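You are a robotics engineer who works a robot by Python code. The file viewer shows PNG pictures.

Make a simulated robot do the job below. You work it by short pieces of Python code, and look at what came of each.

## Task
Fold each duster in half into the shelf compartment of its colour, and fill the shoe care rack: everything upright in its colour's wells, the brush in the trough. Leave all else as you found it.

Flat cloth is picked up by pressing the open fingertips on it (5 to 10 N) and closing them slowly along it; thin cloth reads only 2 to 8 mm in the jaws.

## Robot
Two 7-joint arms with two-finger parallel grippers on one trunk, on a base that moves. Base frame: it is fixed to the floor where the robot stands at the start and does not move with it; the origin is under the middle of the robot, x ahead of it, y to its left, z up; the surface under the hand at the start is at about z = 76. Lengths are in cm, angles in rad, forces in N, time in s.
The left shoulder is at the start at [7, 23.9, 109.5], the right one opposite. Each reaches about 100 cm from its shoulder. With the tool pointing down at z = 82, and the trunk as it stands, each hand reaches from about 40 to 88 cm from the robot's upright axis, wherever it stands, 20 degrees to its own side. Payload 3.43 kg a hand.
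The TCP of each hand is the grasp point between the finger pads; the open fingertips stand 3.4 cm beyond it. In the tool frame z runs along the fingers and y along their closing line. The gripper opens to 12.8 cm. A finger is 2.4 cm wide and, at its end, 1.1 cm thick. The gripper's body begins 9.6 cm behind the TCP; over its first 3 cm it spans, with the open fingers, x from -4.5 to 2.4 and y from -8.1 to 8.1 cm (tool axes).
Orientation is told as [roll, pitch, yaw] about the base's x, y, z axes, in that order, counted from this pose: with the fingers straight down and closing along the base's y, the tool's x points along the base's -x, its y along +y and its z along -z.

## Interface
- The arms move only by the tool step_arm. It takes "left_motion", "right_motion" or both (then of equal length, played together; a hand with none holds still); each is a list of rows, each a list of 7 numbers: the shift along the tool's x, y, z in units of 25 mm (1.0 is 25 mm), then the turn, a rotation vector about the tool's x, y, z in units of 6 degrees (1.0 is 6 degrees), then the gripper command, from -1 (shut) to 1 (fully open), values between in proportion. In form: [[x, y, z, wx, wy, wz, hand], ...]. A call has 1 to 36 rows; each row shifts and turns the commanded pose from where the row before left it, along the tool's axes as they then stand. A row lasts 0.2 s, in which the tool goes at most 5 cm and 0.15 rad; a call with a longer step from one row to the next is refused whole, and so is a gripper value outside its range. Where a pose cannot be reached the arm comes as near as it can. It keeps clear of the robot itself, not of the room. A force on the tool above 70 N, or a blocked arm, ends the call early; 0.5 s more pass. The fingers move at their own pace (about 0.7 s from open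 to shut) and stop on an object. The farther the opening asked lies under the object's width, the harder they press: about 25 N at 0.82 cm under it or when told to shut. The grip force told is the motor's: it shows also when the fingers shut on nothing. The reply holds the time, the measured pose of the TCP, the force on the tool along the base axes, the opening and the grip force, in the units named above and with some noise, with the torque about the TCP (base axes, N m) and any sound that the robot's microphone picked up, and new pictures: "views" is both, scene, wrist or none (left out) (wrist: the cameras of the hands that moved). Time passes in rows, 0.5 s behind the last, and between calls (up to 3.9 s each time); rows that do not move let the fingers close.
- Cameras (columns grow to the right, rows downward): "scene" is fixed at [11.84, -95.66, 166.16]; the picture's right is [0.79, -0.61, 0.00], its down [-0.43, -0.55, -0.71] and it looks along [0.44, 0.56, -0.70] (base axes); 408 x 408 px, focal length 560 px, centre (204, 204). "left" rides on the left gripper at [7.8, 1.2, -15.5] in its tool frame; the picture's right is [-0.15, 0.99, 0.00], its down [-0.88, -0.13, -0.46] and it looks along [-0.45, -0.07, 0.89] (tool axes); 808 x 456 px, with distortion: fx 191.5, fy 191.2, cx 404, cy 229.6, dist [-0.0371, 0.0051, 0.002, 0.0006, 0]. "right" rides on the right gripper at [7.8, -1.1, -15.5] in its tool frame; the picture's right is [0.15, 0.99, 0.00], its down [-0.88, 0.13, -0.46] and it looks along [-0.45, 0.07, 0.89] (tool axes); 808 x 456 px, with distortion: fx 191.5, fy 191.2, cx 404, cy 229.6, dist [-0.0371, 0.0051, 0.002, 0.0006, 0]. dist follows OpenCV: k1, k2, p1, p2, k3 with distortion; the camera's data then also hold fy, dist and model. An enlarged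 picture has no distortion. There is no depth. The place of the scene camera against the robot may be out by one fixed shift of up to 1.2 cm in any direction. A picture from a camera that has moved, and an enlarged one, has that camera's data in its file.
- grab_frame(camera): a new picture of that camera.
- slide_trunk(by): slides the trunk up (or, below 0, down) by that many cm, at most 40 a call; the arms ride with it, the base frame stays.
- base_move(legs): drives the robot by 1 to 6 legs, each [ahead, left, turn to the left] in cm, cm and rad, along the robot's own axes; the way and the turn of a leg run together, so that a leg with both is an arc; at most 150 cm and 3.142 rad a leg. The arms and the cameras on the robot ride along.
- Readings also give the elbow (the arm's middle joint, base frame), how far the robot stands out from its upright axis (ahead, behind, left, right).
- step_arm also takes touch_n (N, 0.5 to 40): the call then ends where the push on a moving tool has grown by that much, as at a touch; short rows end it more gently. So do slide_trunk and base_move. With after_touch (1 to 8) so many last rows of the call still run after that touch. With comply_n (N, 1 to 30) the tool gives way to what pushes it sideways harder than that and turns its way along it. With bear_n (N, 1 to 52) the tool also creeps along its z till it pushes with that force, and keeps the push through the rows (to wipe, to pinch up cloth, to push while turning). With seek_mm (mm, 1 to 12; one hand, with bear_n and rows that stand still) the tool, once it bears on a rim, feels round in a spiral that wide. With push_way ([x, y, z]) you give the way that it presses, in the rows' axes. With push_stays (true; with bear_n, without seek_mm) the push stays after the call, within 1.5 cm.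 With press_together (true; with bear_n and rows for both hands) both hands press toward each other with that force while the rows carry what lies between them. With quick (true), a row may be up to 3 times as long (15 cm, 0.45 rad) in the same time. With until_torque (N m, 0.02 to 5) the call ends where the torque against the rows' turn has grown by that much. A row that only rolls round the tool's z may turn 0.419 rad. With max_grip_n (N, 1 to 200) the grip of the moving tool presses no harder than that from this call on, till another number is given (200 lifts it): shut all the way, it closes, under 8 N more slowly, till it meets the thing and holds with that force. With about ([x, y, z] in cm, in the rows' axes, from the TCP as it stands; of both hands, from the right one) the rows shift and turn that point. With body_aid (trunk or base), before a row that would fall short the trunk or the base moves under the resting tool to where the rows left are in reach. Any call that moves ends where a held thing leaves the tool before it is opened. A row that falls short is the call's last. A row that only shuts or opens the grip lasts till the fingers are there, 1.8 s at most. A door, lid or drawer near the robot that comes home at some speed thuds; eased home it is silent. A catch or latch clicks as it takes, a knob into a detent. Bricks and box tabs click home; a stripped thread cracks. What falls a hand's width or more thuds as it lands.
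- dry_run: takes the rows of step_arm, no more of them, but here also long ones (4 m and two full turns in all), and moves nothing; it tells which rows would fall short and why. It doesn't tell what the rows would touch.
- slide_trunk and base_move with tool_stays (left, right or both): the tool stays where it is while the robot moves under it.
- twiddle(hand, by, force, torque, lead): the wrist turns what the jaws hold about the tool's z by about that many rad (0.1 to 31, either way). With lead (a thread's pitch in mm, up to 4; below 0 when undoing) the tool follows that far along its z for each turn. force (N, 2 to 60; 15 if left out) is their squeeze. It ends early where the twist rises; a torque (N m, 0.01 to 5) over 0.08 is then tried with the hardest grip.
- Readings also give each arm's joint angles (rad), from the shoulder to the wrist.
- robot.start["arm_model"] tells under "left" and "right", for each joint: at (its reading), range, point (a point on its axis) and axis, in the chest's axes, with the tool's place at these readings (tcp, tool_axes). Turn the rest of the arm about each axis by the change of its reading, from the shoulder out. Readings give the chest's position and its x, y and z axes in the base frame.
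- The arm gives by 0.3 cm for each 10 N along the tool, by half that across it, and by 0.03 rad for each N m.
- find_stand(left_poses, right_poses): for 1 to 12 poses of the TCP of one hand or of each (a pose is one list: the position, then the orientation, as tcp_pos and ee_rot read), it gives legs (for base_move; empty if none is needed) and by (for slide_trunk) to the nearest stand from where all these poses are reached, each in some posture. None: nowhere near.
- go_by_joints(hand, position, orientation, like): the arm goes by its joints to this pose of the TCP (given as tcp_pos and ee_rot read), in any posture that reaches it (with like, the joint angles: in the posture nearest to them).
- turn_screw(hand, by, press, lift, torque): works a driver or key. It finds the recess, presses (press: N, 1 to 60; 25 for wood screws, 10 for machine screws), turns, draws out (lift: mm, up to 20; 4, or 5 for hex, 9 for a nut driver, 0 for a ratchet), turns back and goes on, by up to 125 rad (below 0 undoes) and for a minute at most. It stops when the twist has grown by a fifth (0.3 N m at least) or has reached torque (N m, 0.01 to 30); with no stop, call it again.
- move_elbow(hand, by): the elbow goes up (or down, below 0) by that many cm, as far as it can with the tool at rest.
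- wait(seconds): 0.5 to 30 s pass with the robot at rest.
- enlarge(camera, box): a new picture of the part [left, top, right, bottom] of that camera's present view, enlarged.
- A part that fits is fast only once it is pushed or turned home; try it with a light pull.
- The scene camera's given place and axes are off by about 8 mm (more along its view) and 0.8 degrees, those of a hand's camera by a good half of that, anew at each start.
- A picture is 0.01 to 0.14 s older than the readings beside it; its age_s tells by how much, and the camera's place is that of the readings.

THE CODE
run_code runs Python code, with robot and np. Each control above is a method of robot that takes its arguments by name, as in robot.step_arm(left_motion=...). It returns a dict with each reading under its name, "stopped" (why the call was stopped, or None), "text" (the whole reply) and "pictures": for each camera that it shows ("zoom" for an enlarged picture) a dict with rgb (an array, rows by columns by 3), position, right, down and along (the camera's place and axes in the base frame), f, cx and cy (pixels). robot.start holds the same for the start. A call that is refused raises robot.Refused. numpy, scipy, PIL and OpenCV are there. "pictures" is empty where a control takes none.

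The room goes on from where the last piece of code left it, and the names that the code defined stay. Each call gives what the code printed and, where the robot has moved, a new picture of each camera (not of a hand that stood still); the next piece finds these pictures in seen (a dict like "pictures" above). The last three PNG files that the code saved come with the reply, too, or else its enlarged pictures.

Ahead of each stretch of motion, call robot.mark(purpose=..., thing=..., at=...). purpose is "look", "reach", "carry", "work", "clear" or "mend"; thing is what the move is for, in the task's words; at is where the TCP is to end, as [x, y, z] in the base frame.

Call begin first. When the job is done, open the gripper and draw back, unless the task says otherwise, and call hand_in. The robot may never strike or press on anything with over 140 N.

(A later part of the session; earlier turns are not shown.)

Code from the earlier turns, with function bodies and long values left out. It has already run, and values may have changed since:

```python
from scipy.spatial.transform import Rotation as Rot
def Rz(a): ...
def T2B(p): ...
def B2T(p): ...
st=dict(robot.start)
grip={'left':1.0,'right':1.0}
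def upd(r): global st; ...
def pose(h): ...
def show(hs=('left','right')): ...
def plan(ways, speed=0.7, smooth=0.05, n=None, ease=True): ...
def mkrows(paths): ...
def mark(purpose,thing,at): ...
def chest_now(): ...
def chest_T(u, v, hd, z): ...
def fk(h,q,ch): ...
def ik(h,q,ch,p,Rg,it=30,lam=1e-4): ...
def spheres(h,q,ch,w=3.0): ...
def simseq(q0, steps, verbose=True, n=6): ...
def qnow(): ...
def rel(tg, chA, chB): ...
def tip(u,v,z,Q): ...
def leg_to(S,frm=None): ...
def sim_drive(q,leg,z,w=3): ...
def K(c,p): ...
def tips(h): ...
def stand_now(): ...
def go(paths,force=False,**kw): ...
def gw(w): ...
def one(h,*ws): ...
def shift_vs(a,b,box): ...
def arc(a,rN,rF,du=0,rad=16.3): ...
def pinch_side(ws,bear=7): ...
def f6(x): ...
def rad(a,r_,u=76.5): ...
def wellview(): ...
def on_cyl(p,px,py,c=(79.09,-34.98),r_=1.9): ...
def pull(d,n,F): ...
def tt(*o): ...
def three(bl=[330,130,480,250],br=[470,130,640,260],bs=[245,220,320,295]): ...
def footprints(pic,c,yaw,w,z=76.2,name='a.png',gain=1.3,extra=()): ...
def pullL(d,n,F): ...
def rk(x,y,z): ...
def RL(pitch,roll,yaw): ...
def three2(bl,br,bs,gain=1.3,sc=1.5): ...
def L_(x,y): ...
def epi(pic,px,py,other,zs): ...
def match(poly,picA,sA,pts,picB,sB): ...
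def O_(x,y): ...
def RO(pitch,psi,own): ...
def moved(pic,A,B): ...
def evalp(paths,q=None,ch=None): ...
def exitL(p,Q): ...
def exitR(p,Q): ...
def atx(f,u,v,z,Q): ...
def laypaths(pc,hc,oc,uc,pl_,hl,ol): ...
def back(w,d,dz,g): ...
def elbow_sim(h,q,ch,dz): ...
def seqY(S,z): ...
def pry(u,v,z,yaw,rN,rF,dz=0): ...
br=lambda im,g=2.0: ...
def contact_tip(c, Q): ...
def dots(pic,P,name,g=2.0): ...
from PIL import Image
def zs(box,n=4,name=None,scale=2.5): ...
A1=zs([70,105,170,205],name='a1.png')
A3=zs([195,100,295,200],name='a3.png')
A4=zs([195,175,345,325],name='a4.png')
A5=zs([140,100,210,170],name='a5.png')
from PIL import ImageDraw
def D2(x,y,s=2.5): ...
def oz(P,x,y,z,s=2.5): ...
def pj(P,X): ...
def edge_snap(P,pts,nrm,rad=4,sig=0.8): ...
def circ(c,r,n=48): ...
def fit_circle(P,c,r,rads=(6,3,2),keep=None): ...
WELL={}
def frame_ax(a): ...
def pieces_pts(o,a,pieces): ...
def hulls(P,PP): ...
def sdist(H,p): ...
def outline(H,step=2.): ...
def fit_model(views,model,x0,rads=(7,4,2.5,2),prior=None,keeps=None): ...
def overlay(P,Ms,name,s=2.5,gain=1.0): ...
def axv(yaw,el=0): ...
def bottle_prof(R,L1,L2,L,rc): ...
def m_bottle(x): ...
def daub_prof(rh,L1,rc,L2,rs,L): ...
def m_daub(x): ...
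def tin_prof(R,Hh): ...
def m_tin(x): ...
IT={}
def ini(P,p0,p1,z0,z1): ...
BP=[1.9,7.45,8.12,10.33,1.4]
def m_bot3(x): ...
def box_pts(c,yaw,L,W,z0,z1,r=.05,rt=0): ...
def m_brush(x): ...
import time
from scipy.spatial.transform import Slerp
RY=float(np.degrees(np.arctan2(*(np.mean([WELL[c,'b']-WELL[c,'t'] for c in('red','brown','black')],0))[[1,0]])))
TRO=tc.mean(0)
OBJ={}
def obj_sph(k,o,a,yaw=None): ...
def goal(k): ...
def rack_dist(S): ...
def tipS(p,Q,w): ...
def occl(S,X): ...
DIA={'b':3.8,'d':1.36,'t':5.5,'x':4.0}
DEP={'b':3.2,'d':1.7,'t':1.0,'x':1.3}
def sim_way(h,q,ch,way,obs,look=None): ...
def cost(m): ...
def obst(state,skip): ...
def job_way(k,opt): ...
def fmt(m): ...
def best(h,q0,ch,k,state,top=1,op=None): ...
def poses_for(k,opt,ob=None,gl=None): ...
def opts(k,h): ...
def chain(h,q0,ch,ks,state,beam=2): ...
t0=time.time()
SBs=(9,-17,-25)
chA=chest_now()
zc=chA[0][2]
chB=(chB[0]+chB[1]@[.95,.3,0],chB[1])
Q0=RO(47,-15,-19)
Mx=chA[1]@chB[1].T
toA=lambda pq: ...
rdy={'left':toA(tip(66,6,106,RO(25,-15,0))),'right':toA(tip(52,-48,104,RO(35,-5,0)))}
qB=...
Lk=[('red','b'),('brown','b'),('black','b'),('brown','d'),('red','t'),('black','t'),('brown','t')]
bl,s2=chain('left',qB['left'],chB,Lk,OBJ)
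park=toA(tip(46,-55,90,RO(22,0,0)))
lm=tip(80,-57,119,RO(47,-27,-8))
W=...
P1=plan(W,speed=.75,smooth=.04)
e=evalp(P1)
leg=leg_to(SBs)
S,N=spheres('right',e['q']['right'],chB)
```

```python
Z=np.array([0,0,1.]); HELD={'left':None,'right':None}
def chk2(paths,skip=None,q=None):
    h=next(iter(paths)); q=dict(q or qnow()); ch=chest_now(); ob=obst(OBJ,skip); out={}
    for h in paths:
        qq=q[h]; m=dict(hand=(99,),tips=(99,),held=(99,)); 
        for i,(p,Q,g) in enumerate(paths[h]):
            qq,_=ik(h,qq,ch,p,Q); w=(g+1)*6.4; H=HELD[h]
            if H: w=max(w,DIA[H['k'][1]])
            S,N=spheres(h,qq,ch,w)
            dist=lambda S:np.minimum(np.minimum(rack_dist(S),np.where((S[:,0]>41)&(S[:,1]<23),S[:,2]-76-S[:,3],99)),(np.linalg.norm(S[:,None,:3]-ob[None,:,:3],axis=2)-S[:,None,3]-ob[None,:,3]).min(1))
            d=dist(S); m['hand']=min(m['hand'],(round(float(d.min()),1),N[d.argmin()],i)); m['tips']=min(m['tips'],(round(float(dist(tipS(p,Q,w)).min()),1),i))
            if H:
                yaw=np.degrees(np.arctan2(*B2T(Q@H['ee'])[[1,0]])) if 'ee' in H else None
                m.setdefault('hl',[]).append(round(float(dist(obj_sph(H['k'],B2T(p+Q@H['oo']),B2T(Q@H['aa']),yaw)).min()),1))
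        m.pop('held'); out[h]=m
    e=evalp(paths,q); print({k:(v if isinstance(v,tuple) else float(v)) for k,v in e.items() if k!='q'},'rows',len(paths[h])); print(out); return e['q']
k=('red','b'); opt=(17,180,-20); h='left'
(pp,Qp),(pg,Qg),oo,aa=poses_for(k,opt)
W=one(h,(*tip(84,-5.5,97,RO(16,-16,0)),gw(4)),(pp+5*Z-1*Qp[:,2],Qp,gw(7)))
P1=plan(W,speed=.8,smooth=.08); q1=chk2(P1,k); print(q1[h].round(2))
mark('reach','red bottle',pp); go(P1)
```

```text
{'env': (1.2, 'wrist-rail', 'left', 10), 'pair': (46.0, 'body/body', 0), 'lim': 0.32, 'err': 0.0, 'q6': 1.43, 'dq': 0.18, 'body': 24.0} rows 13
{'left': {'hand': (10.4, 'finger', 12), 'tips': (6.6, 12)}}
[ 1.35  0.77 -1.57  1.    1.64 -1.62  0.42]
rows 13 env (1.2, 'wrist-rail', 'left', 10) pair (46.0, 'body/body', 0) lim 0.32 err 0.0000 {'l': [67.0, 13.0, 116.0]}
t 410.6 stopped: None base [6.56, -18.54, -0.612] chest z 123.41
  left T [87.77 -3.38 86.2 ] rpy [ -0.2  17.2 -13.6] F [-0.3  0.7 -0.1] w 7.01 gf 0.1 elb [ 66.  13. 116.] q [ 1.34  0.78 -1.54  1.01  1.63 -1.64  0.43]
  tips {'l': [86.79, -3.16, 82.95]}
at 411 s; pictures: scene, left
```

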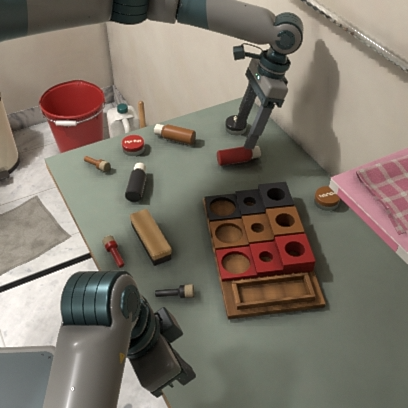

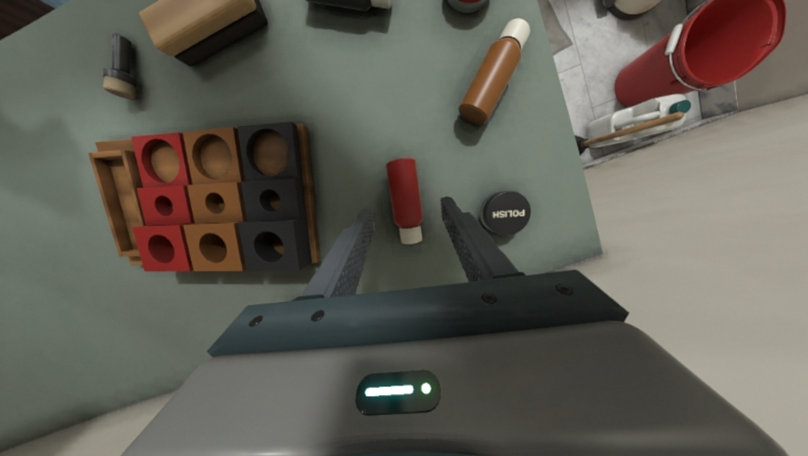

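```python
def zat(cam,X,half_cm,n=2,name=None,gain=1.0):
    P0=K(cam,robot.grab_frame(camera=cam)['pictures'][cam]); c=pj(P0,X); hh,ww=P0['rgb'].shape[:2]
    d=np.linalg.norm(T2B(X)-P0['position']); r=max(half_cm/d*P0['f'],34 if cam=='scene' else 38); asp=ww/hh
    box=[int(max(0,c[0]-r*asp)),int(max(0,c[1]-r)),int(min(ww,c[0]+r*asp)),int(min(hh,c[1]+r))]
    ps=[robot.enlarge(camera=cam,box=box)['pictures']['zoom'] for i in range(n)]
    p=dict(ps[-1]); p['rgb']=np.clip(np.mean([q['rgb'] for q in ps],0),0,255).astype(np.uint8)
    for kk in('position','right','down','along'): p[kk]=np.mean([q[kk] for q in ps],0)
    return K(cam,p)
def m_gen(kind):
    prof={'b':bottle_prof(*BP),'d':[[(0,1.1),(.18,1.28),(1.77,1.16)],[(1.77,1.28),(2.64,1.28),(2.99,.68)],[(2.99,.68),(7.37,.68),(7.49,.56)]],'t':tin_prof(2.75,2.7)}[kind]
    return lambda o,a:pieces_pts(np.asarray(o,float),np.asarray(a,float),prof)
k=('red','b'); ZB=zat('left',OBJ[k]['o']+5*OBJ[k]['a'],7)
mb=m_gen('b')
x,e=fit_model([ZB],lambda x:mb([x[0],x[1],77.9],axv(x[2])),IT['red b'],rads=(8,4,2)); print('wrist only',x.round(3),np.degrees(x[2]).round(1),e)
x4,e=fit_model([ZB],lambda x:mb([x[0],x[1],x[3]],axv(x[2])),np.r_[x,77.9],rads=(3,2)); print('wrist, free z',x4.round(3),e)
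x5,e=fit_model([ZB,A3],lambda x:mb([x[0],x[1],x[3]],axv(x[2])),np.r_[x,77.9],rads=(3,2)); print('both',x5.round(3),e)
overlay(ZB,[mb([x[0],x[1],77.9],axv(x[2]))],'a.png',s=1.5)
ZR=zat('left',WELL['brown','d'][:3],11)
im=Image.fromarray(np.clip(ZR['rgb']*1.3,0,255).astype(np.uint8)).resize((int(ZR['rgb'].shape[1]*1.5),int(ZR['rgb'].shape[0]*1.5)),Image.LANCZOS); dr=ImageDraw.Draw(im)
for kk,w in WELL.items():
    X,e=fit_circle(ZR,w[:3],w[3],rads=(5,3,2)); 
    c1=pj(ZR,[X[0],X[1],w[2]]); c2=pj(A4,w[:3]); print(kk,(X-w[[0,1,3]]).round(2),round(e,2),tt((ZR,*c1),(A4,*c2)))
    for p in pj(ZR,circ(w[:3],w[3])): q=(p+.5)*1.5-.5; dr.ellipse([q[0]-1,q[1]-1,q[0]+1,q[1]+1],fill='yellow')
im.save('b.png')
```

```text
wrist only [80.661 -1.982 -0.235] -13.5 0.26352391503689887
wrist, free z [80.66  -1.987 -0.235 77.915] 0.23205960910271983
both [80.669 -1.968 -0.236 78.083] 0.42375426224754353
('black', 'b') [-0.02 -0.1   0.01] 0.59 (array([ 84.47, -21.05,  80.56]), array([0.01, 0.01]))
('brown', 'b') [-0.08 -0.16 -0.03] 0.66 (array([ 81.73, -28.62,  80.59]), array([0., 0.]))
('red', 'b') [-0.07 -0.16 -0.  ] 0.91 (array([ 79.02, -36.17,  80.57]), array([0., 0.]))
('black', 'd') [ 0.01  0.08 -0.03] 0.47 (array([ 79.11, -18.89,  78.96]), array([0.01, 0.01]))
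('brown', 'd') [ 0.04 -0.1   0.04] 0.63 (array([ 76.39, -26.55,  79.04]), array([0.04, 0.04]))
('red', 'd') [ 0.04 -0.11  0.03] 0.71 (array([ 73.67, -34.12,  79.04]), array([0.04, 0.04]))
('black', 't') [-0.02  0.13  0.01] 0.34 (array([ 73.33, -16.79,  78.24]), array([0.04, 0.04]))
('brown', 't') [0.06 0.12 0.01] 0.33 (array([ 70.65, -24.37,  78.23]), array([0.01, 0.01]))
('red', 't') [ 0.11  0.16 -0.06] 0.41 (array([ 67.94, -31.96,  78.21]), array([0.01, 0.01]))
at 411 s; pictures: a.png, b.png
```

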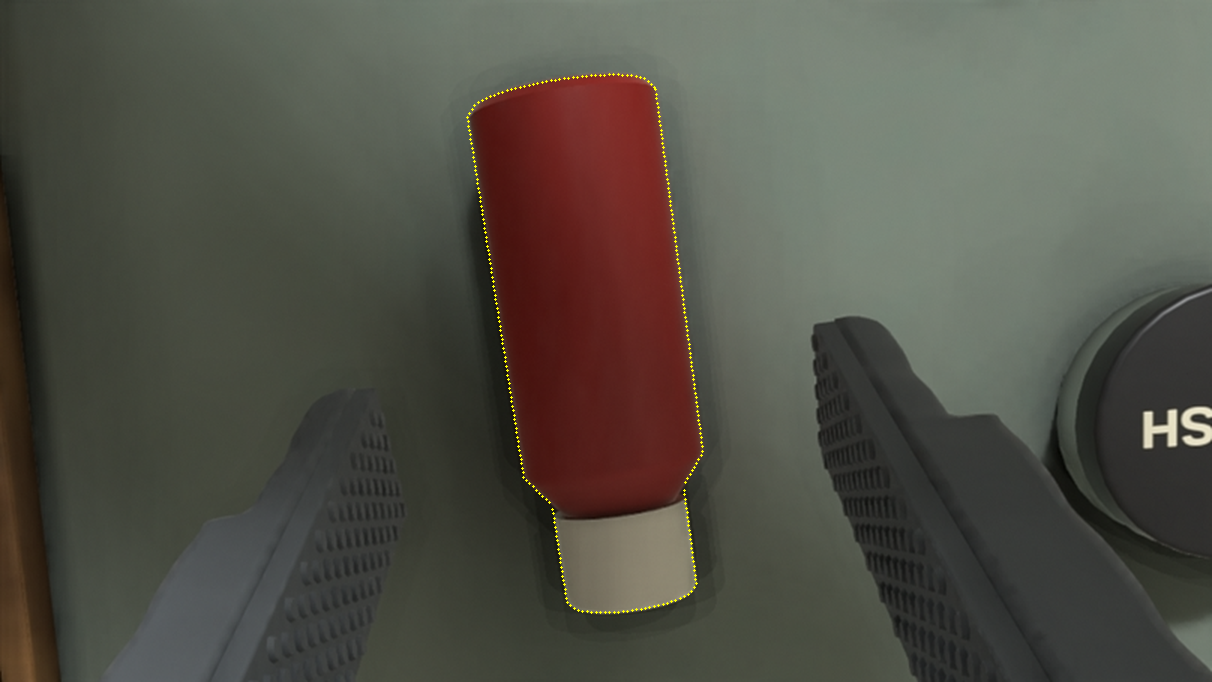

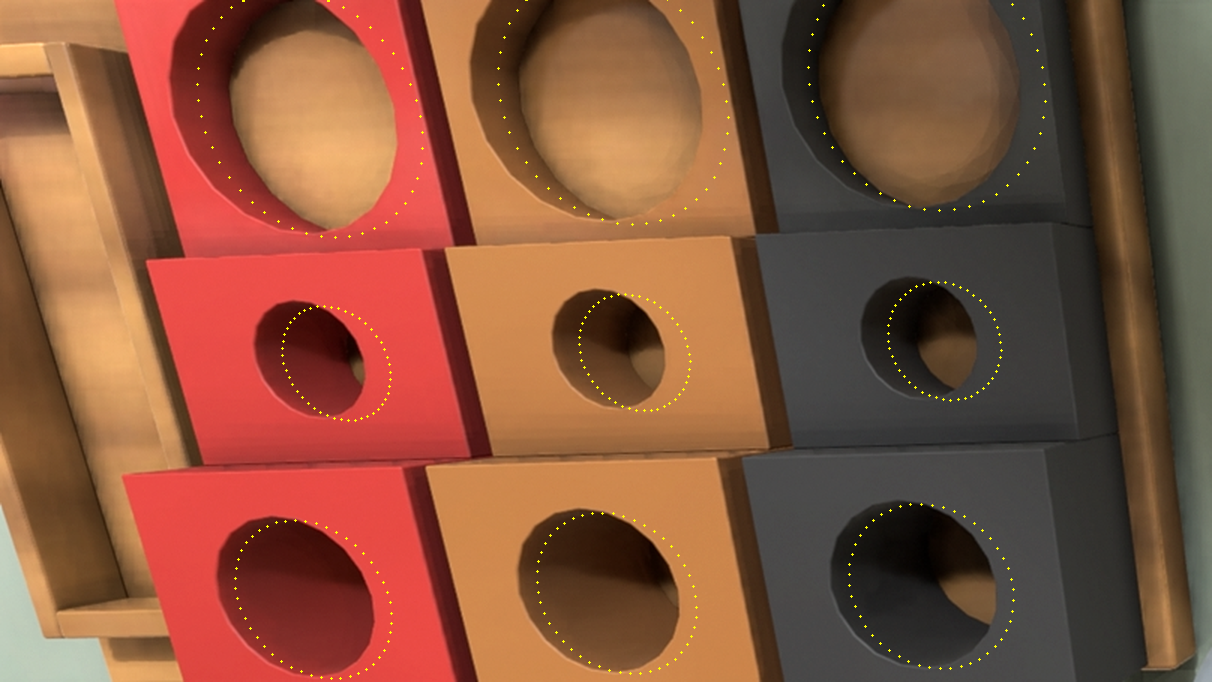

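```python
W2={}
for kk,w in WELL.items():
    X,e=fit_circle(ZR,w[:3]+[-.3,-.7,0],w[3],rads=(9,5,3,2)); 
    c1=pj(ZR,[X[0],X[1],w[2]]); c2=pj(A4,w[:3]); t_=tt((ZR,*c1),(A4,*c2)); print(kk,(X-w[[0,1,3]]).round(2),round(e,2),t_); W2[kk]=t_[0]
# base corner at table level as a check of the height bias
ZC=zat('left',rk(3.4,20,77),5,name=None); Image.fromarray(np.clip(ZC['rgb']*1.4,0,255).astype(np.uint8)).resize((1212,684),Image.LANCZOS).save('a.png')
ZT=zat('left',OBJ['black','t']['o']+[0,0,1.3],5); mt=m_gen('t')
ZN=zat('left',OBJ['brown','b']['o']+5*OBJ['brown','b']['a'],7)
x,e=fit_model([ZN],lambda x:mb([x[0],x[1],77.9],axv(x[2])),IT['brown b'],rads=(10,6,4,2)); print('brown wrist only',x.round(3),IT['brown b'].round(3),e)
x5,e=fit_model([ZN,A5],lambda x:mb([x[0],x[1],x[3]],axv(x[2])),np.r_[x,77.9],rads=(5,3,2)); print('both',x5.round(3),e)
overlay(ZN,[mb([x[0],x[1],77.9],axv(x[2]))],'b.png',s=1.5)
```

```text
('black', 'b') [-0.23 -0.4   0.02] 0.18 (array([ 84.31, -21.21,  80.75]), array([0.03, 0.03]))
('brown', 'b') [-0.25 -0.42  0.02] 0.23 (array([ 81.61, -28.72,  80.73]), array([0.03, 0.03]))
('red', 'b') [-0.25 -0.42  0.01] 0.25 (array([ 78.9 , -36.25,  80.71]), array([0.04, 0.04]))
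('black', 'd') [-0.33 -0.58  0.03] 0.15 (array([ 78.87, -19.24,  79.37]), array([0.01, 0.01]))
('brown', 'd') [-0.35 -0.59  0.02] 0.11 (array([ 76.17, -26.76,  79.34]), array([0.02, 0.02]))
('red', 'd') [-0.38 -0.63  0.02] 0.21 (array([ 73.45, -34.28,  79.32]), array([0.03, 0.03]))
('black', 't') [-0.35 -0.56  0.02] 0.21 (array([ 73.16, -17.18,  78.66]), array([0.01, 0.01]))
('brown', 't') [-0.4  -0.59  0.03] 0.05 (array([ 70.45, -24.69,  78.65]), array([0.01, 0.01]))
('red', 't') [-0.41 -0.6   0.02] 0.21 (array([ 67.73, -32.22,  78.62]), array([0.02, 0.02]))
brown wrist only [78.938  7.98   2.279] [79.103  8.3    2.284] 0.30884195953882454
both [79.036  7.907  2.291 78.155] 0.652392186275506
at 411 s; pictures: a.png, b.png
```

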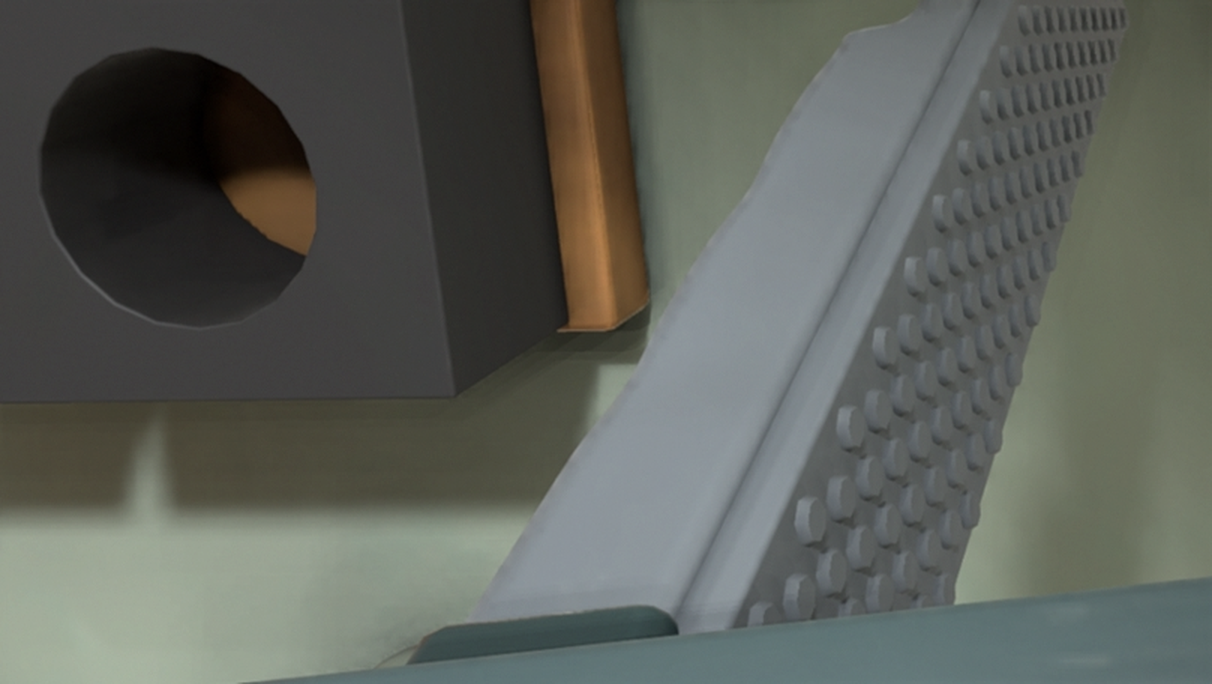

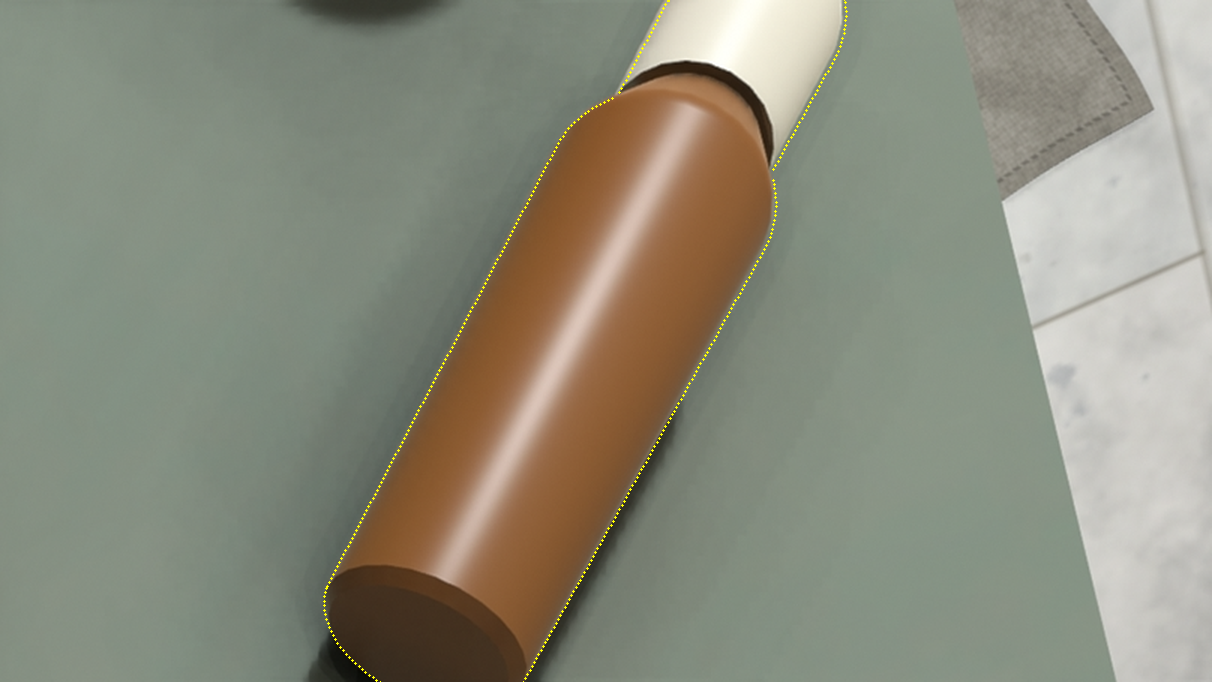

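```python
for kk in WELL: WELL[kk][:3]=W2[kk]
RC=WELL['red','b'][:2].copy(); FL=77.5; TRO=TRO+[-.2,-.22,.3]
OBJ['red','b']=dict(o=np.array([80.67,-1.96,77.95]),a=axv(-.2355))
OBJ['brown','b']=dict(o=np.array([78.98,8.0,77.95]),a=axv(2.283))
for kk in OBJ:
    if kk not in(('red','b'),('brown','b')): OBJ[kk]['o'][:2]+=[-.14,-.26]
def grab(h,k,pp,Qp,oo,aa,wopen,ee=None,speed=.45):
    P=plan(one(h,(pp,Qp,gw(wopen))),speed=speed); chk2(P,k); go(P,touch_n=6) if False else go(P)
    r=upd(robot.step_arm(**{h+'_motion':[[0,0,0,0,0,0,-1]]})); grip[h]=-1; show((h,))
    w=st[h+'_grip_width']; assert abs(w-DIA[k[1]]+.1)<.45,w
    HELD[h]=dict(k=k,oo=oo.copy(),aa=aa.copy())
    if ee is not None: HELD[h]['ee']=ee
def carry_plan(h,k,pg,Qg,hov,lift=4.,mid=4.,speed=.7,via=None,smooth=.05):
    p,Q=pose(h); top=pg+(DEP[k[1]]+hov)*Z; sl=Slerp([0,1],Rot.from_matrix([Q,Qg]))
    a=p+lift*Z; b=top+mid*Z
    W=[(a,Q,-1)]+(via or [])+[(b,Qg,-1),(top,Qg,-1)]
    return plan(one(h,*W),speed=speed,smooth=smooth)
k=('red','b'); h='left'; opt=(17,180,-20)
(pp,Qp),(pg,Qg),oo,aa=poses_for(k,opt)
mark('reach','red bottle',pp); grab(h,k,pp,Qp,oo,aa,6.6)
sl=Slerp([0,1],Rot.from_matrix([Qp,Qg]))
P1=carry_plan(h,k,pg,Qg,1.0,lift=3.5,mid=2.5,via=[(T2B([83.5,-11,92.5]),sl(.4).as_matrix(),-1)],smooth=.035); q1=chk2(P1,k)
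```

```text
{'env': (2.2, 'wrist-bwall', 'left', 0), 'pair': (46.4, 'upper/body', 4), 'lim': 0.38, 'err': 0.0, 'q6': 1.55, 'dq': 0.03, 'body': 23.0} rows 5
{'left': {'hand': (5.6, 'finger', 4), 'tips': (0.7, 4)}}
rows 5 env (2.2, 'wrist-bwall', 'left', 0) pair (46.4, 'upper/body', 4) lim 0.38 err 0.0001 {'l': [67.0, 12.0, 113.0]}
t 412.1 stopped: None base [6.56, -18.54, -0.612] chest z 123.5
  left T [87.26 -3.48 79.92] rpy [  0.1  17.1 -13.5] F [-0.8  0.3  0.3] w 6.63 gf 0.0 elb [ 66.  12. 113.] q [ 1.26  0.74 -1.57  0.94  1.62 -1.54  0.39]
  tips {'l': [86.29, -3.24, 76.67]}
t 413.0 stopped: None base [6.56, -18.54, -0.612] chest z 123.5
  left T [87.31 -3.46 79.92] rpy [  0.1  17.1 -13.5] F [ 0.5 -0.   1.2] w 3.66 gf 25.3 elb [ 66.  12. 113.] q [ 1.26  0.74 -1.57  0.94  1.62 -1.54  0.39]
{'env': (2.7, 'wrist-bwall', 'left', 0), 'pair': (19.0, 'wrist/body', 17), 'lim': 0.43, 'err': 0.0, 'q6': 1.25, 'dq': 0.19, 'body': 19.0} rows 19
{'left': {'hand': (5.7, 'cam', 18), 'tips': (1.5, 0), 'hl': [0.6, 2.8, 4.1, 5.0, 6.0, 7.0, 7.6, 7.2, 5.9, 4.7, 4.0, 3.5, 3.1, 2.9, 2.8, 2.7, 2.4, 1.1, 0.3]}}
at 413 s; pictures: scene, left
```

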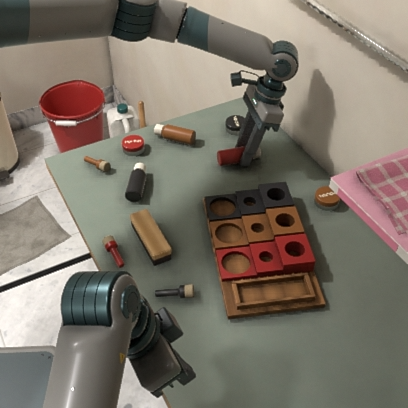

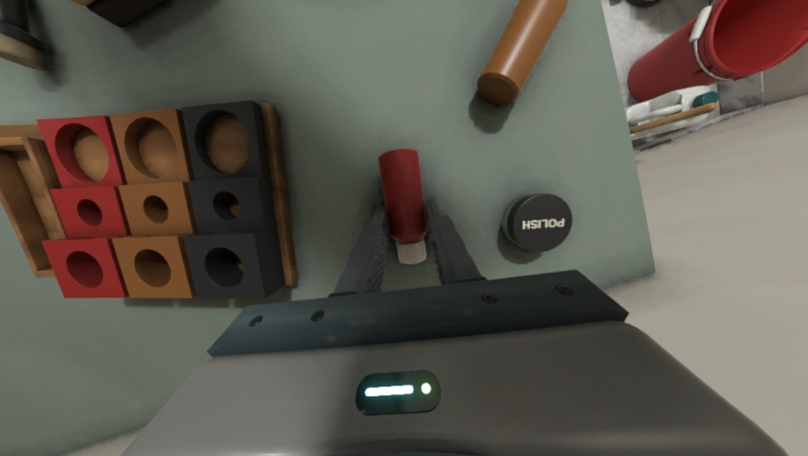

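```python
def set_held(h,k):
    p,Q=pose(h); H=HELD[h]; H['oo']=Q.T@(T2B(OBJ[k]['o'])-p); H['oo'][1]=0; a=Q.T@T2B(OBJ[k]['a']); a[1]=0; H['aa']=a/np.linalg.norm(a)
def align(a,b):
    c=np.cross(a,b); s=np.linalg.norm(c); return np.eye(3) if s<1e-9 else Rot.from_rotvec(c/s*np.arctan2(s,a@b)).as_matrix()
def goal_pose(h,Qg):
    H=HELD[h]; Qg=align(Qg@H['aa'],Z)@Qg; return T2B(goal(H['k'])['o'])-Qg@H['oo'],Qg
set_held(h,k); pg,Qg=goal_pose(h,Qg); print(HELD)
P1=carry_plan(h,k,pg,Qg,1.0,lift=3.5,mid=2.5,via=[(T2B([83.5,-11,92.5]),sl(.4).as_matrix(),-1)],smooth=.035)
mark('carry','red bottle',pg); go(P1)
```

```text
{'left': {'k': ('red', 'b'), 'oo': array([5.92641422, 0.        , 3.88092146]), 'aa': array([-0.95592576,  0.        , -0.29360847])}, 'right': None}
rows 19 env (2.7, 'wrist-bwall', 'left', 0) pair (19.1, 'wrist/body', 17) lim 0.43 err 0.0002 {'l': [64.0, 4.0, 104.0]}
t 418.0 stopped: None base [6.56, -18.54, -0.612] chest z 123.6
  left T [ 77.17 -35.49  88.59] rpy [  0.5 -72.9 -20.8] F [-0.3 -0.2 -0.6] w 3.66 gf 25.0 elb [ 64.   4. 104.] q [ 1.05  0.53 -1.7   1.91 -0.28 -1.5   1.76]
  tips {'l': [80.21, -36.62, 87.59]}
at 418 s; pictures: scene, left
```

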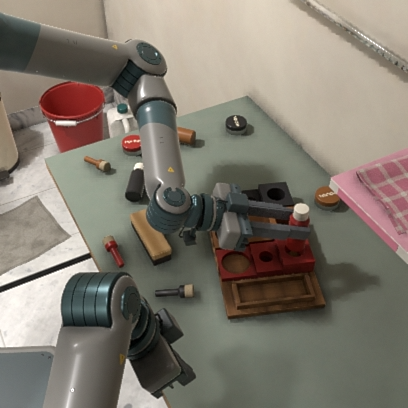

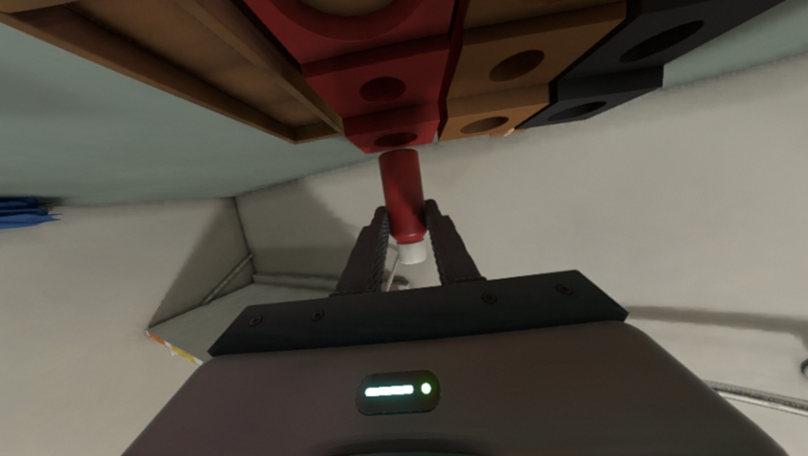

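```python
def held_now(h):
    p,Q=pose(h); H=HELD[h]; return B2T(p+Q@H['oo']),B2T(Q@H['aa'])
def ov2(P,Ms,circs,name,s,gain=1.0,lines=()):
    im=Image.fromarray(np.clip(255*(P['rgb']/255.)**(1/gain),0,255).astype(np.uint8)); im=im.resize((int(im.width*s),int(im.height*s)),Image.LANCZOS); dr=ImageDraw.Draw(im)
    def dd(ps,c):
        for p in ps:
            if np.isfinite(p).all(): q=(p+.5)*s-.5; dr.ellipse([q[0]-1,q[1]-1,q[0]+1,q[1]+1],fill=c)
    for M in Ms: dd(outline(hulls(P,M),5.)[0],'yellow')
    for c,r in circs: dd(pj(P,circ(c,r)),'cyan')
    for X in lines: dd(pj(P,X),'cyan')
    im.save(name)
def look_hover(h,half=6.5,up=2.5,gw_=1.5):
    H=HELD[h];k=H['k']; o,a=held_now(h); c=WELL[k][:3]+[0,0,up]
    V=[zat(h,c,half-1),zat('scene',c+[0,0,1],half)]; M=m_gen(k[1])(o,a)
    ov2(V[0],[M],[(WELL[k][:3],WELL[k][3])],'a.png',1.5,gw_); ov2(V[1],[M],[(WELL[k][:3],WELL[k][3])],'b.png',2.5,1.3)
    print('model foot',o.round(2),'axis',a.round(3),'well',WELL[k].round(2)); return V
V=look_hover('left')
```

```text
model foot [ 79.01 -36.16  81.78] axis [-0.    -0.003  1.   ] well [ 78.9  -36.25  80.71   2.04]
at 418 s; pictures: a.png, b.png
```

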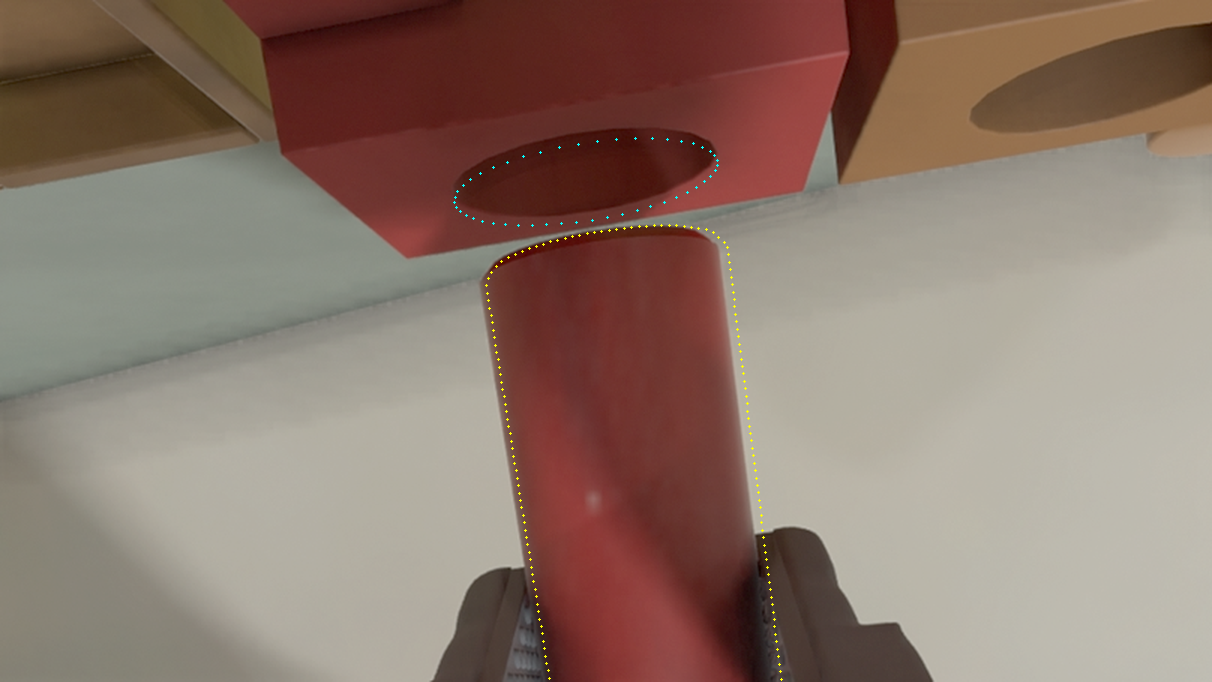

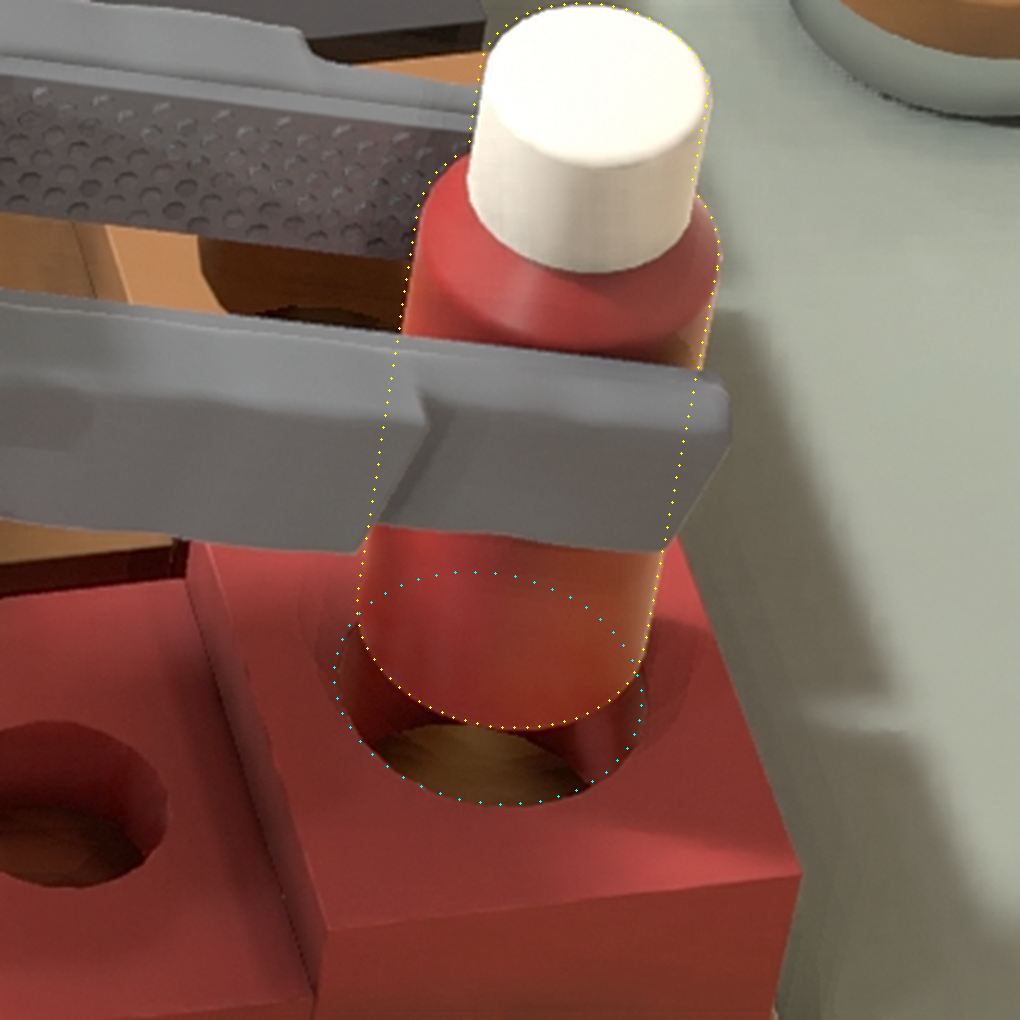

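```python
def lower(h,dxy,zfoot,tn=4.,step=.5,Qn=None):
    p,Q=pose(h); o,a=held_now(h); Qn=Q if Qn is None else Qn; H=HELD[h]
    tot=o[2]-zfoot; n=int(np.ceil(tot/step)); P=[]
    for i in range(1,n+1):
        P.append((T2B([o[0]+dxy[0],o[1]+dxy[1],o[2]-tot*i/n])-Qn@H['oo'],Qn,-1))
    r=go({h:P},touch_n=tn); print('foot',held_now(h)[0].round(2),held_now(h)[1].round(3)); return r
mark('carry','red bottle',pg)
r=lower('left',Rz(np.radians(RY))[:2,:2]@[-.07,-.03],77.3)
```

```text
rows 9 env (2.1, 'cam-table', 'left', 8) pair (19.4, 'wrist/body', 0) lim 0.52 err 0.0001 {'l': [63.0, 4.0, 102.0]}
t 420.2 stopped: None base [6.56, -18.54, -0.612] chest z 123.7
  left T [ 77.14 -35.45  84.15] rpy [  0.5 -73.  -20.8] F [-0.   0.7  0.2] w 3.66 gf 24.3 elb [ 63.   4. 102.] q [ 1.    0.5  -1.73  1.82 -0.34 -1.45  1.81]
  tips {'l': [80.19, -36.58, 83.16]}
foot [ 79.   -36.12  77.35] [-0.002 -0.002  1.   ]
at 420 s; pictures: scene, left
```

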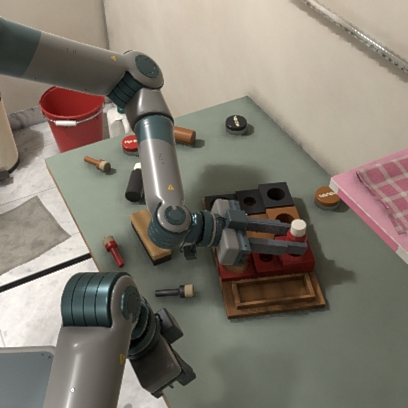

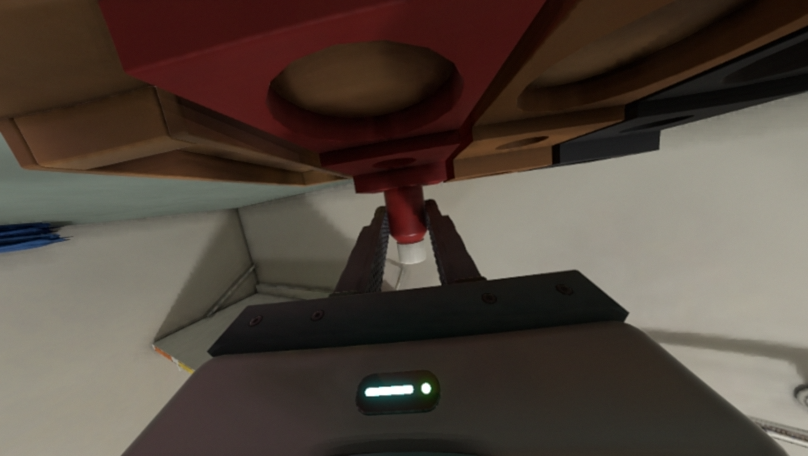

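```python
FL=77.35
OBJ['red','b']=goal(('red','b'))
def after(h,back=6,up=5):
    p,Q=pose(h); return ik(h,qnow()[h],chest_now(),p-back*Q[:,2]+up*Z,Q)[0]
def opts(k,h):
    if k[1] in'bd': return [(th,own,hh) for th in(25,35,45) for own in(0,180) for hh in((-80,-60,-40,-20) if h=='left' else(-20,5,35))]
    if k[1]=='t': return [(th,ps,own,RY) for th in(8,20) for ps in(-30,0) for own in(0,180)]
    y=OBJ[k]['yaw']; return [(th,y+a,own,RY) for a in(0,-180) for own in(0,180) for th in(8,15)]
q0=after('left'); ch=chest_now()
for k in [('brown','b'),('black','b')]:
    for r in best('left',q0,ch,k,OBJ,6): print(k,r[0],r[1],fmt(r[3]),r[2].round(1))
b1,_=chain('left',q0,ch,[('brown','b'),('black','b'),('brown','d'),('red','t')],OBJ,beam=3)
```

```text
('brown', 'b') 7.43 (25.0, 0.0, -40.0) lim 0.19 q4 1.87 q6 0.52 env (8.5, 'body-table') it 3.92 body 20.40 trav 6.06 occ 9.52 [ 1.6  0.9 -2.3  2.2 -0.3 -1.1 -1.2]
('brown', 'b') 7.47 (25.0, 0.0, -20.0) lim 0.19 q4 1.87 q6 0.52 env (8.5, 'body-table') it 3.96 body 20.40 trav 6.11 occ 6.63 [ 1.6  0.6 -2.3  2.2  0.  -1.6 -0.9]
('brown', 'b') 8.21 (35.0, 0.0, -80.0) lim 0.19 q4 1.59 q6 0.25 env (10.1, 'body-table') it 3.16 body 20.10 trav 6.24 occ 12.28 [ 1.3  1.1 -1.7  1.8  1.9 -0.4  2.5]
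('brown', 'b') 8.29 (35.0, 0.0, -40.0) lim 0.19 q4 1.86 q6 0.25 env (10.1, 'body-table') it 3.16 body 20.10 trav 6.32 occ 8.55 [ 1.5  0.9 -2.   2.2  0.2 -1.  -1.5]
('brown', 'b') 8.31 (35.0, 0.0, -20.0) lim 0.19 q4 1.86 q6 0.25 env (10.1, 'body-table') it 3.16 body 20.10 trav 6.34 occ 5.40 [ 1.5  0.7 -2.   2.2  0.3 -1.4 -1.2]
('brown', 'b') 9.26 (25.0, 0.0, -80.0) lim 0.11 q4 1.54 q6 0.19 env (8.5, 'body-table') it 3.90 body 20.40 trav 5.94 occ 12.51 [ 1.2  1.1 -1.7  1.7  2.7 -0.2  1.6]
('black', 'b') 6.44 (45.0, 180.0, -60.0) lim 0.17 q4 1.75 q6 0.67 env (7.3, 'body-table') it 3.22 body 20.70 trav 4.92 occ 10.63 [ 0.9  1.1 -1.1  1.9  1.1 -0.8  0.2]
('black', 'b') 6.53 (45.0, 180.0, -80.0) lim 0.17 q4 1.54 q6 0.82 env (7.3, 'body-table') it 3.22 body 20.70 trav 5.01 occ 12.33 [ 0.9  1.1 -0.9  1.7  1.6 -0.9 -0.6]
('black', 'b') 6.55 (45.0, 180.0, -40.0) lim 0.17 q4 1.76 q6 0.88 env (7.3, 'body-table') it 3.22 body 20.70 trav 5.03 occ 8.10 [ 1.   1.1 -1.2  2.1  0.7 -1.   0.9]
('black', 'b') 6.57 (35.0, 180.0, -60.0) lim 0.16 q4 1.76 q6 0.42 env (8.7, 'cam-table') it 3.70 body 20.30 trav 4.86 occ 11.36 [ 0.8  1.2 -1.1  2.   1.  -0.5  0.2]
('black', 'b') 6.63 (35.0, 180.0, -40.0) lim 0.16 q4 1.89 q6 0.75 env (8.7, 'cam-table') it 3.70 body 20.30 trav 4.92 occ 9.00 [ 0.8  1.1 -1.1  2.2  0.4 -0.9  1. ]
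('black', 'b') 6.73 (45.0, 180.0, -20.0) lim 0.17 q4 1.76 q6 0.99 env (7.3, 'body-table') it 3.22 body 20.70 trav 5.21 occ 4.89 [ 1.1  0.9 -1.3  2.2  0.5 -1.4  1.3]
   ('brown', 'b') (35.0, 0.0, -80.0) lim 0.19 q4 1.59 q6 0.25 env (10.1, 'body-table') it 3.16 body 20.10 trav 6.24 occ 12.28 q [ 1.3  1.1 -1.7  1.8  1.9 -0.4  2.5]
   ('black', 'b') (45.0, 180.0, -60.0) lim 0.55 q4 1.75 q6 0.51 env (7.3, 'body-table') it 3.22 body 25.80 trav 3.42 occ 10.63 q [ 1.2  1.2 -1.5  1.9  1.1 -0.6  0.3]
   ('brown', 'd') (45.0, 0.0, -80.0) lim 0.10 q4 1.80 q6 0.04 env (8.6, 'body-table') it 4.48 body 25.40 trav 5.74 occ 13.79 q [ 1.   1.2 -1.3  2.   1.5 -0.5  2.8]
   ('red', 't') (8.0, 0.0, 0.0, -20.3) lim 0.20 q4 1.79 q6 0.71 env (12.6, 'body-shelf') it 5.29 body 19.80 trav 4.18 occ 1.73 q [ 1.3  0.5 -1.4  1.9  1.2 -1.7  1.4]
  total 27.0
at 420 s; pictures: none, as the robot has not moved
```

```python
def release(h,extra=1.3):
    k=HELD[h]['k']; g=gw(DIA[k[1]]+extra); upd(robot.step_arm(**{h+'_motion':[[0,0,0,0,0,0,g]]})); grip[h]=g; HELD[h]=None; OBJ[k]=goal(k); print('released',k,st[h+'_grip_width'],B2T(st[h+'_contact_force']).round(1)); return g
def next_plan(h,g,pp,Qp,wopen,back=5,up=3,via=(),pre=4.5,speed=.8,smooth=.05,clear=6):
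    p,Q=pose(h); a=p-back*Q[:,2]+up*Z
    W=[(a,Q,g)]+list(via)+[(pp+(pre+clear)*Z-1*Qp[:,2],Qp,gw(wopen)),(pp+pre*Z-1*Qp[:,2],Qp,gw(wopen))]
    return plan(one(h,*W),speed=speed,smooth=smooth)
def pr_tips(P):
    for h in P: print([B2T(p+3.4*Q[:,2]).round(0).astype(int).tolist() for p,Q,g in P[h]])
h='left'; k=('brown','b'); opt=(28,0,-35)
(pp,Qp),(pg,Qg),oo,aa=poses_for(k,opt)
g0=gw(5.1); Hs=HELD[h]; HELD[h]=None; gs=grip[h]; grip[h]=g0
P1=next_plan(h,g0,pp,Qp,6.8,back=4.5,up=3,clear=4,smooth=.04); q1=chk2(P1); pr_tips(P1); print(q1[h].round(2))
HELD[h]=Hs; grip[h]=gs
q2,m=sim_way(h,q1[h],chest_now(),job_way(k,opt)[1:],obst(OBJ,k)); print(fmt(m),q2.round(2))
```

```text
{'env': (3.0, 'cam-table', 'left', 0), 'pair': (19.3, 'wrist/body', 1), 'lim': 0.21, 'err': 0.0, 'q6': 0.59, 'dq': 0.33, 'body': 19.0} rows 17
{'left': {'hand': (2.9, 'cam', 0), 'tips': (0.3, 0)}}
[[79, -36, 84], [78, -35, 86], [76, -33, 87], [76, -29, 87], [76, -26, 87], [76, -22, 87], [76, -18, 87], [76, -14, 87], [76, -11, 87], [76, -7, 87], [75, -3, 87], [75, 1, 86], [75, 5, 86], [75, 9, 86], [75, 12, 85], [75, 13, 83], [75, 13, 82]]
[ 1.4   1.65 -1.93  1.95  1.43 -0.59 -0.11]
lim 0.26 q4 1.87 q6 0.44 env (9.2, 'body-table') it 3.74 body 23.10 trav 3.30 occ 99.00 [ 1.59  0.8  -2.27  2.21 -0.1  -1.16 -1.15]
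at 420 s; pictures: none, as the robot has not moved
```

```python
def tipclr(P,skip=None):
    ob=obst(OBJ,skip); h=next(iter(P))
    return [round(float(min(rack_dist(S).min(),(np.linalg.norm(S[:,None,:3]-ob[None,:,:3],axis=2)-S[:,None,3]-ob[None,:,3]).min())),1) for S in (tipS(p,Q,(g+1)*6.4) for p,Q,g in P[h])]
mark('clear','red bottle',pose(h)[0]-6*pose(h)[1][:,2]+3*Z); g0=release(h)
P1=next_plan(h,g0,pp,Qp,6.8,back=6.5,up=3,clear=4,smooth=.035); q1=chk2(P1); print(tipclr(P1))
mark('reach','brown bottle',pp); go(P1)
```

```text
released ('red', 'b') 5.08 [-0.5 -0.2 -0.5]
{'env': (2.9, 'cam-table', 'left', 0), 'pair': (19.0, 'wrist/body', 1), 'lim': 0.17, 'err': 0.0, 'q6': 0.59, 'dq': 0.34, 'body': 19.0} rows 17
{'left': {'hand': (2.7, 'cam', 0), 'tips': (0.4, 0)}}
[0.4, 1.6, 3.5, 4.8, 7.1, 7.6, 7.8, 7.9, 7.8, 8.2, 10.0, 7.5, 6.2, 6.1, 5.8, 4.3, 3.4]
rows 17 env (2.9, 'cam-table', 'left', 0) pair (19.0, 'wrist/body', 1) lim 0.17 err 0.0002 {'l': [44.0, 41.0, 123.0]}
t 424.7 stopped: None base [6.56, -18.54, -0.612] chest z 123.5
  left T [73.64 13.87 85.06] rpy [  0.  -28.1 -48.8] F [-0.4 -0.9  0.1] w 6.77 gf 0.0 elb [ 43.  41. 123.] q [ 1.3   1.66 -1.84  1.96  1.43 -0.57 -0.1 ]
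  tips {'l': [74.7, 12.66, 82.06]}
at 425 s; pictures: scene, left
```

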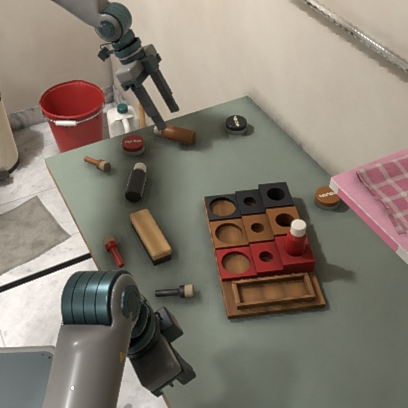

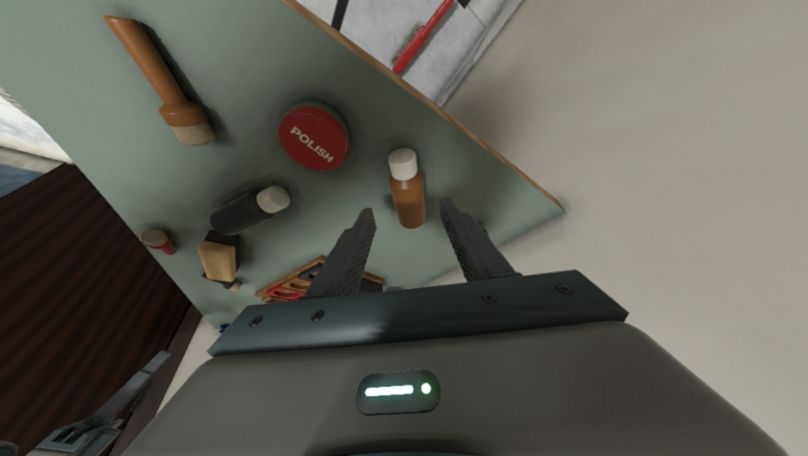

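```python
md=m_gen('d')
def refit(k,views,rads=(12,7,4,2),free_el=False,keeps=None,name=None):
    o,a=OBJ[k]['o'],OBJ[k]['a']; m=m_gen(k[1])
    if k[1]=='t': f=lambda x:m(x[:3],Z); x0=o
    else:
        el=np.arcsin(a[2]); x0=np.r_[o,np.arctan2(a[1],a[0]),el]; f=lambda x:m(x[:3],axv(x[3],x[4] if free_el else el))
    x,e=fit_model(views,f,x0,rads=rads,keeps=keeps,prior=lambda y:(y-x0)*.3)
    print(k,'o',x[:3].round(2),'d',(x[:3]-o).round(2),np.degrees(x[3:]).round(1),'was',np.degrees(x0[3:]).round(1),'res',round(e,2))
    if name: ov2(views[0],[f(x)],[],name,1.5,1.3)
    return dict(o=x[:3],a=Z.copy() if k[1]=='t' else axv(x[3],x[4] if free_el else el))
def zobj(cam,k,half): return zat(cam,OBJ[k]['o']+OBJ[k]['a']*{'b':5,'d':3.7,'t':1.3,'x':1.5}[k[1]],half)
n1=refit(('brown','b'),[zobj('left',('brown','b'),6),A5],name='a.png')
n2=refit(('brown','d'),[zobj('left',('brown','d'),8),A1],free_el=True,name='b.png')
n3=refit(('black','b'),[zobj('left',('black','b'),7),A1])
n4=refit(('red','t'),[zobj('left',('red','t'),5),A1],name='c.png')
```

```text
('brown', 'b') o [78.93  8.18 77.74] d [-0.05  0.18 -0.21] [131.1   0. ] was [130.8   0. ] res 0.28
('brown', 'd') o [55.79  8.33 77.59] d [ 0.03  0.27 -0.  ] [115.5  -6.5] was [116.2  -7. ] res 0.29
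('black', 'b') o [56.97 -4.46 77.67] d [-0.08  0.12 -0.23] [56.7  0. ] was [56.9  0. ] res 0.24
('red', 't') o [64.55 13.36 75.91] d [ 0.    0.29 -0.09] [] was [] res 0.51
at 425 s; pictures: a.png, b.png, c.png
```

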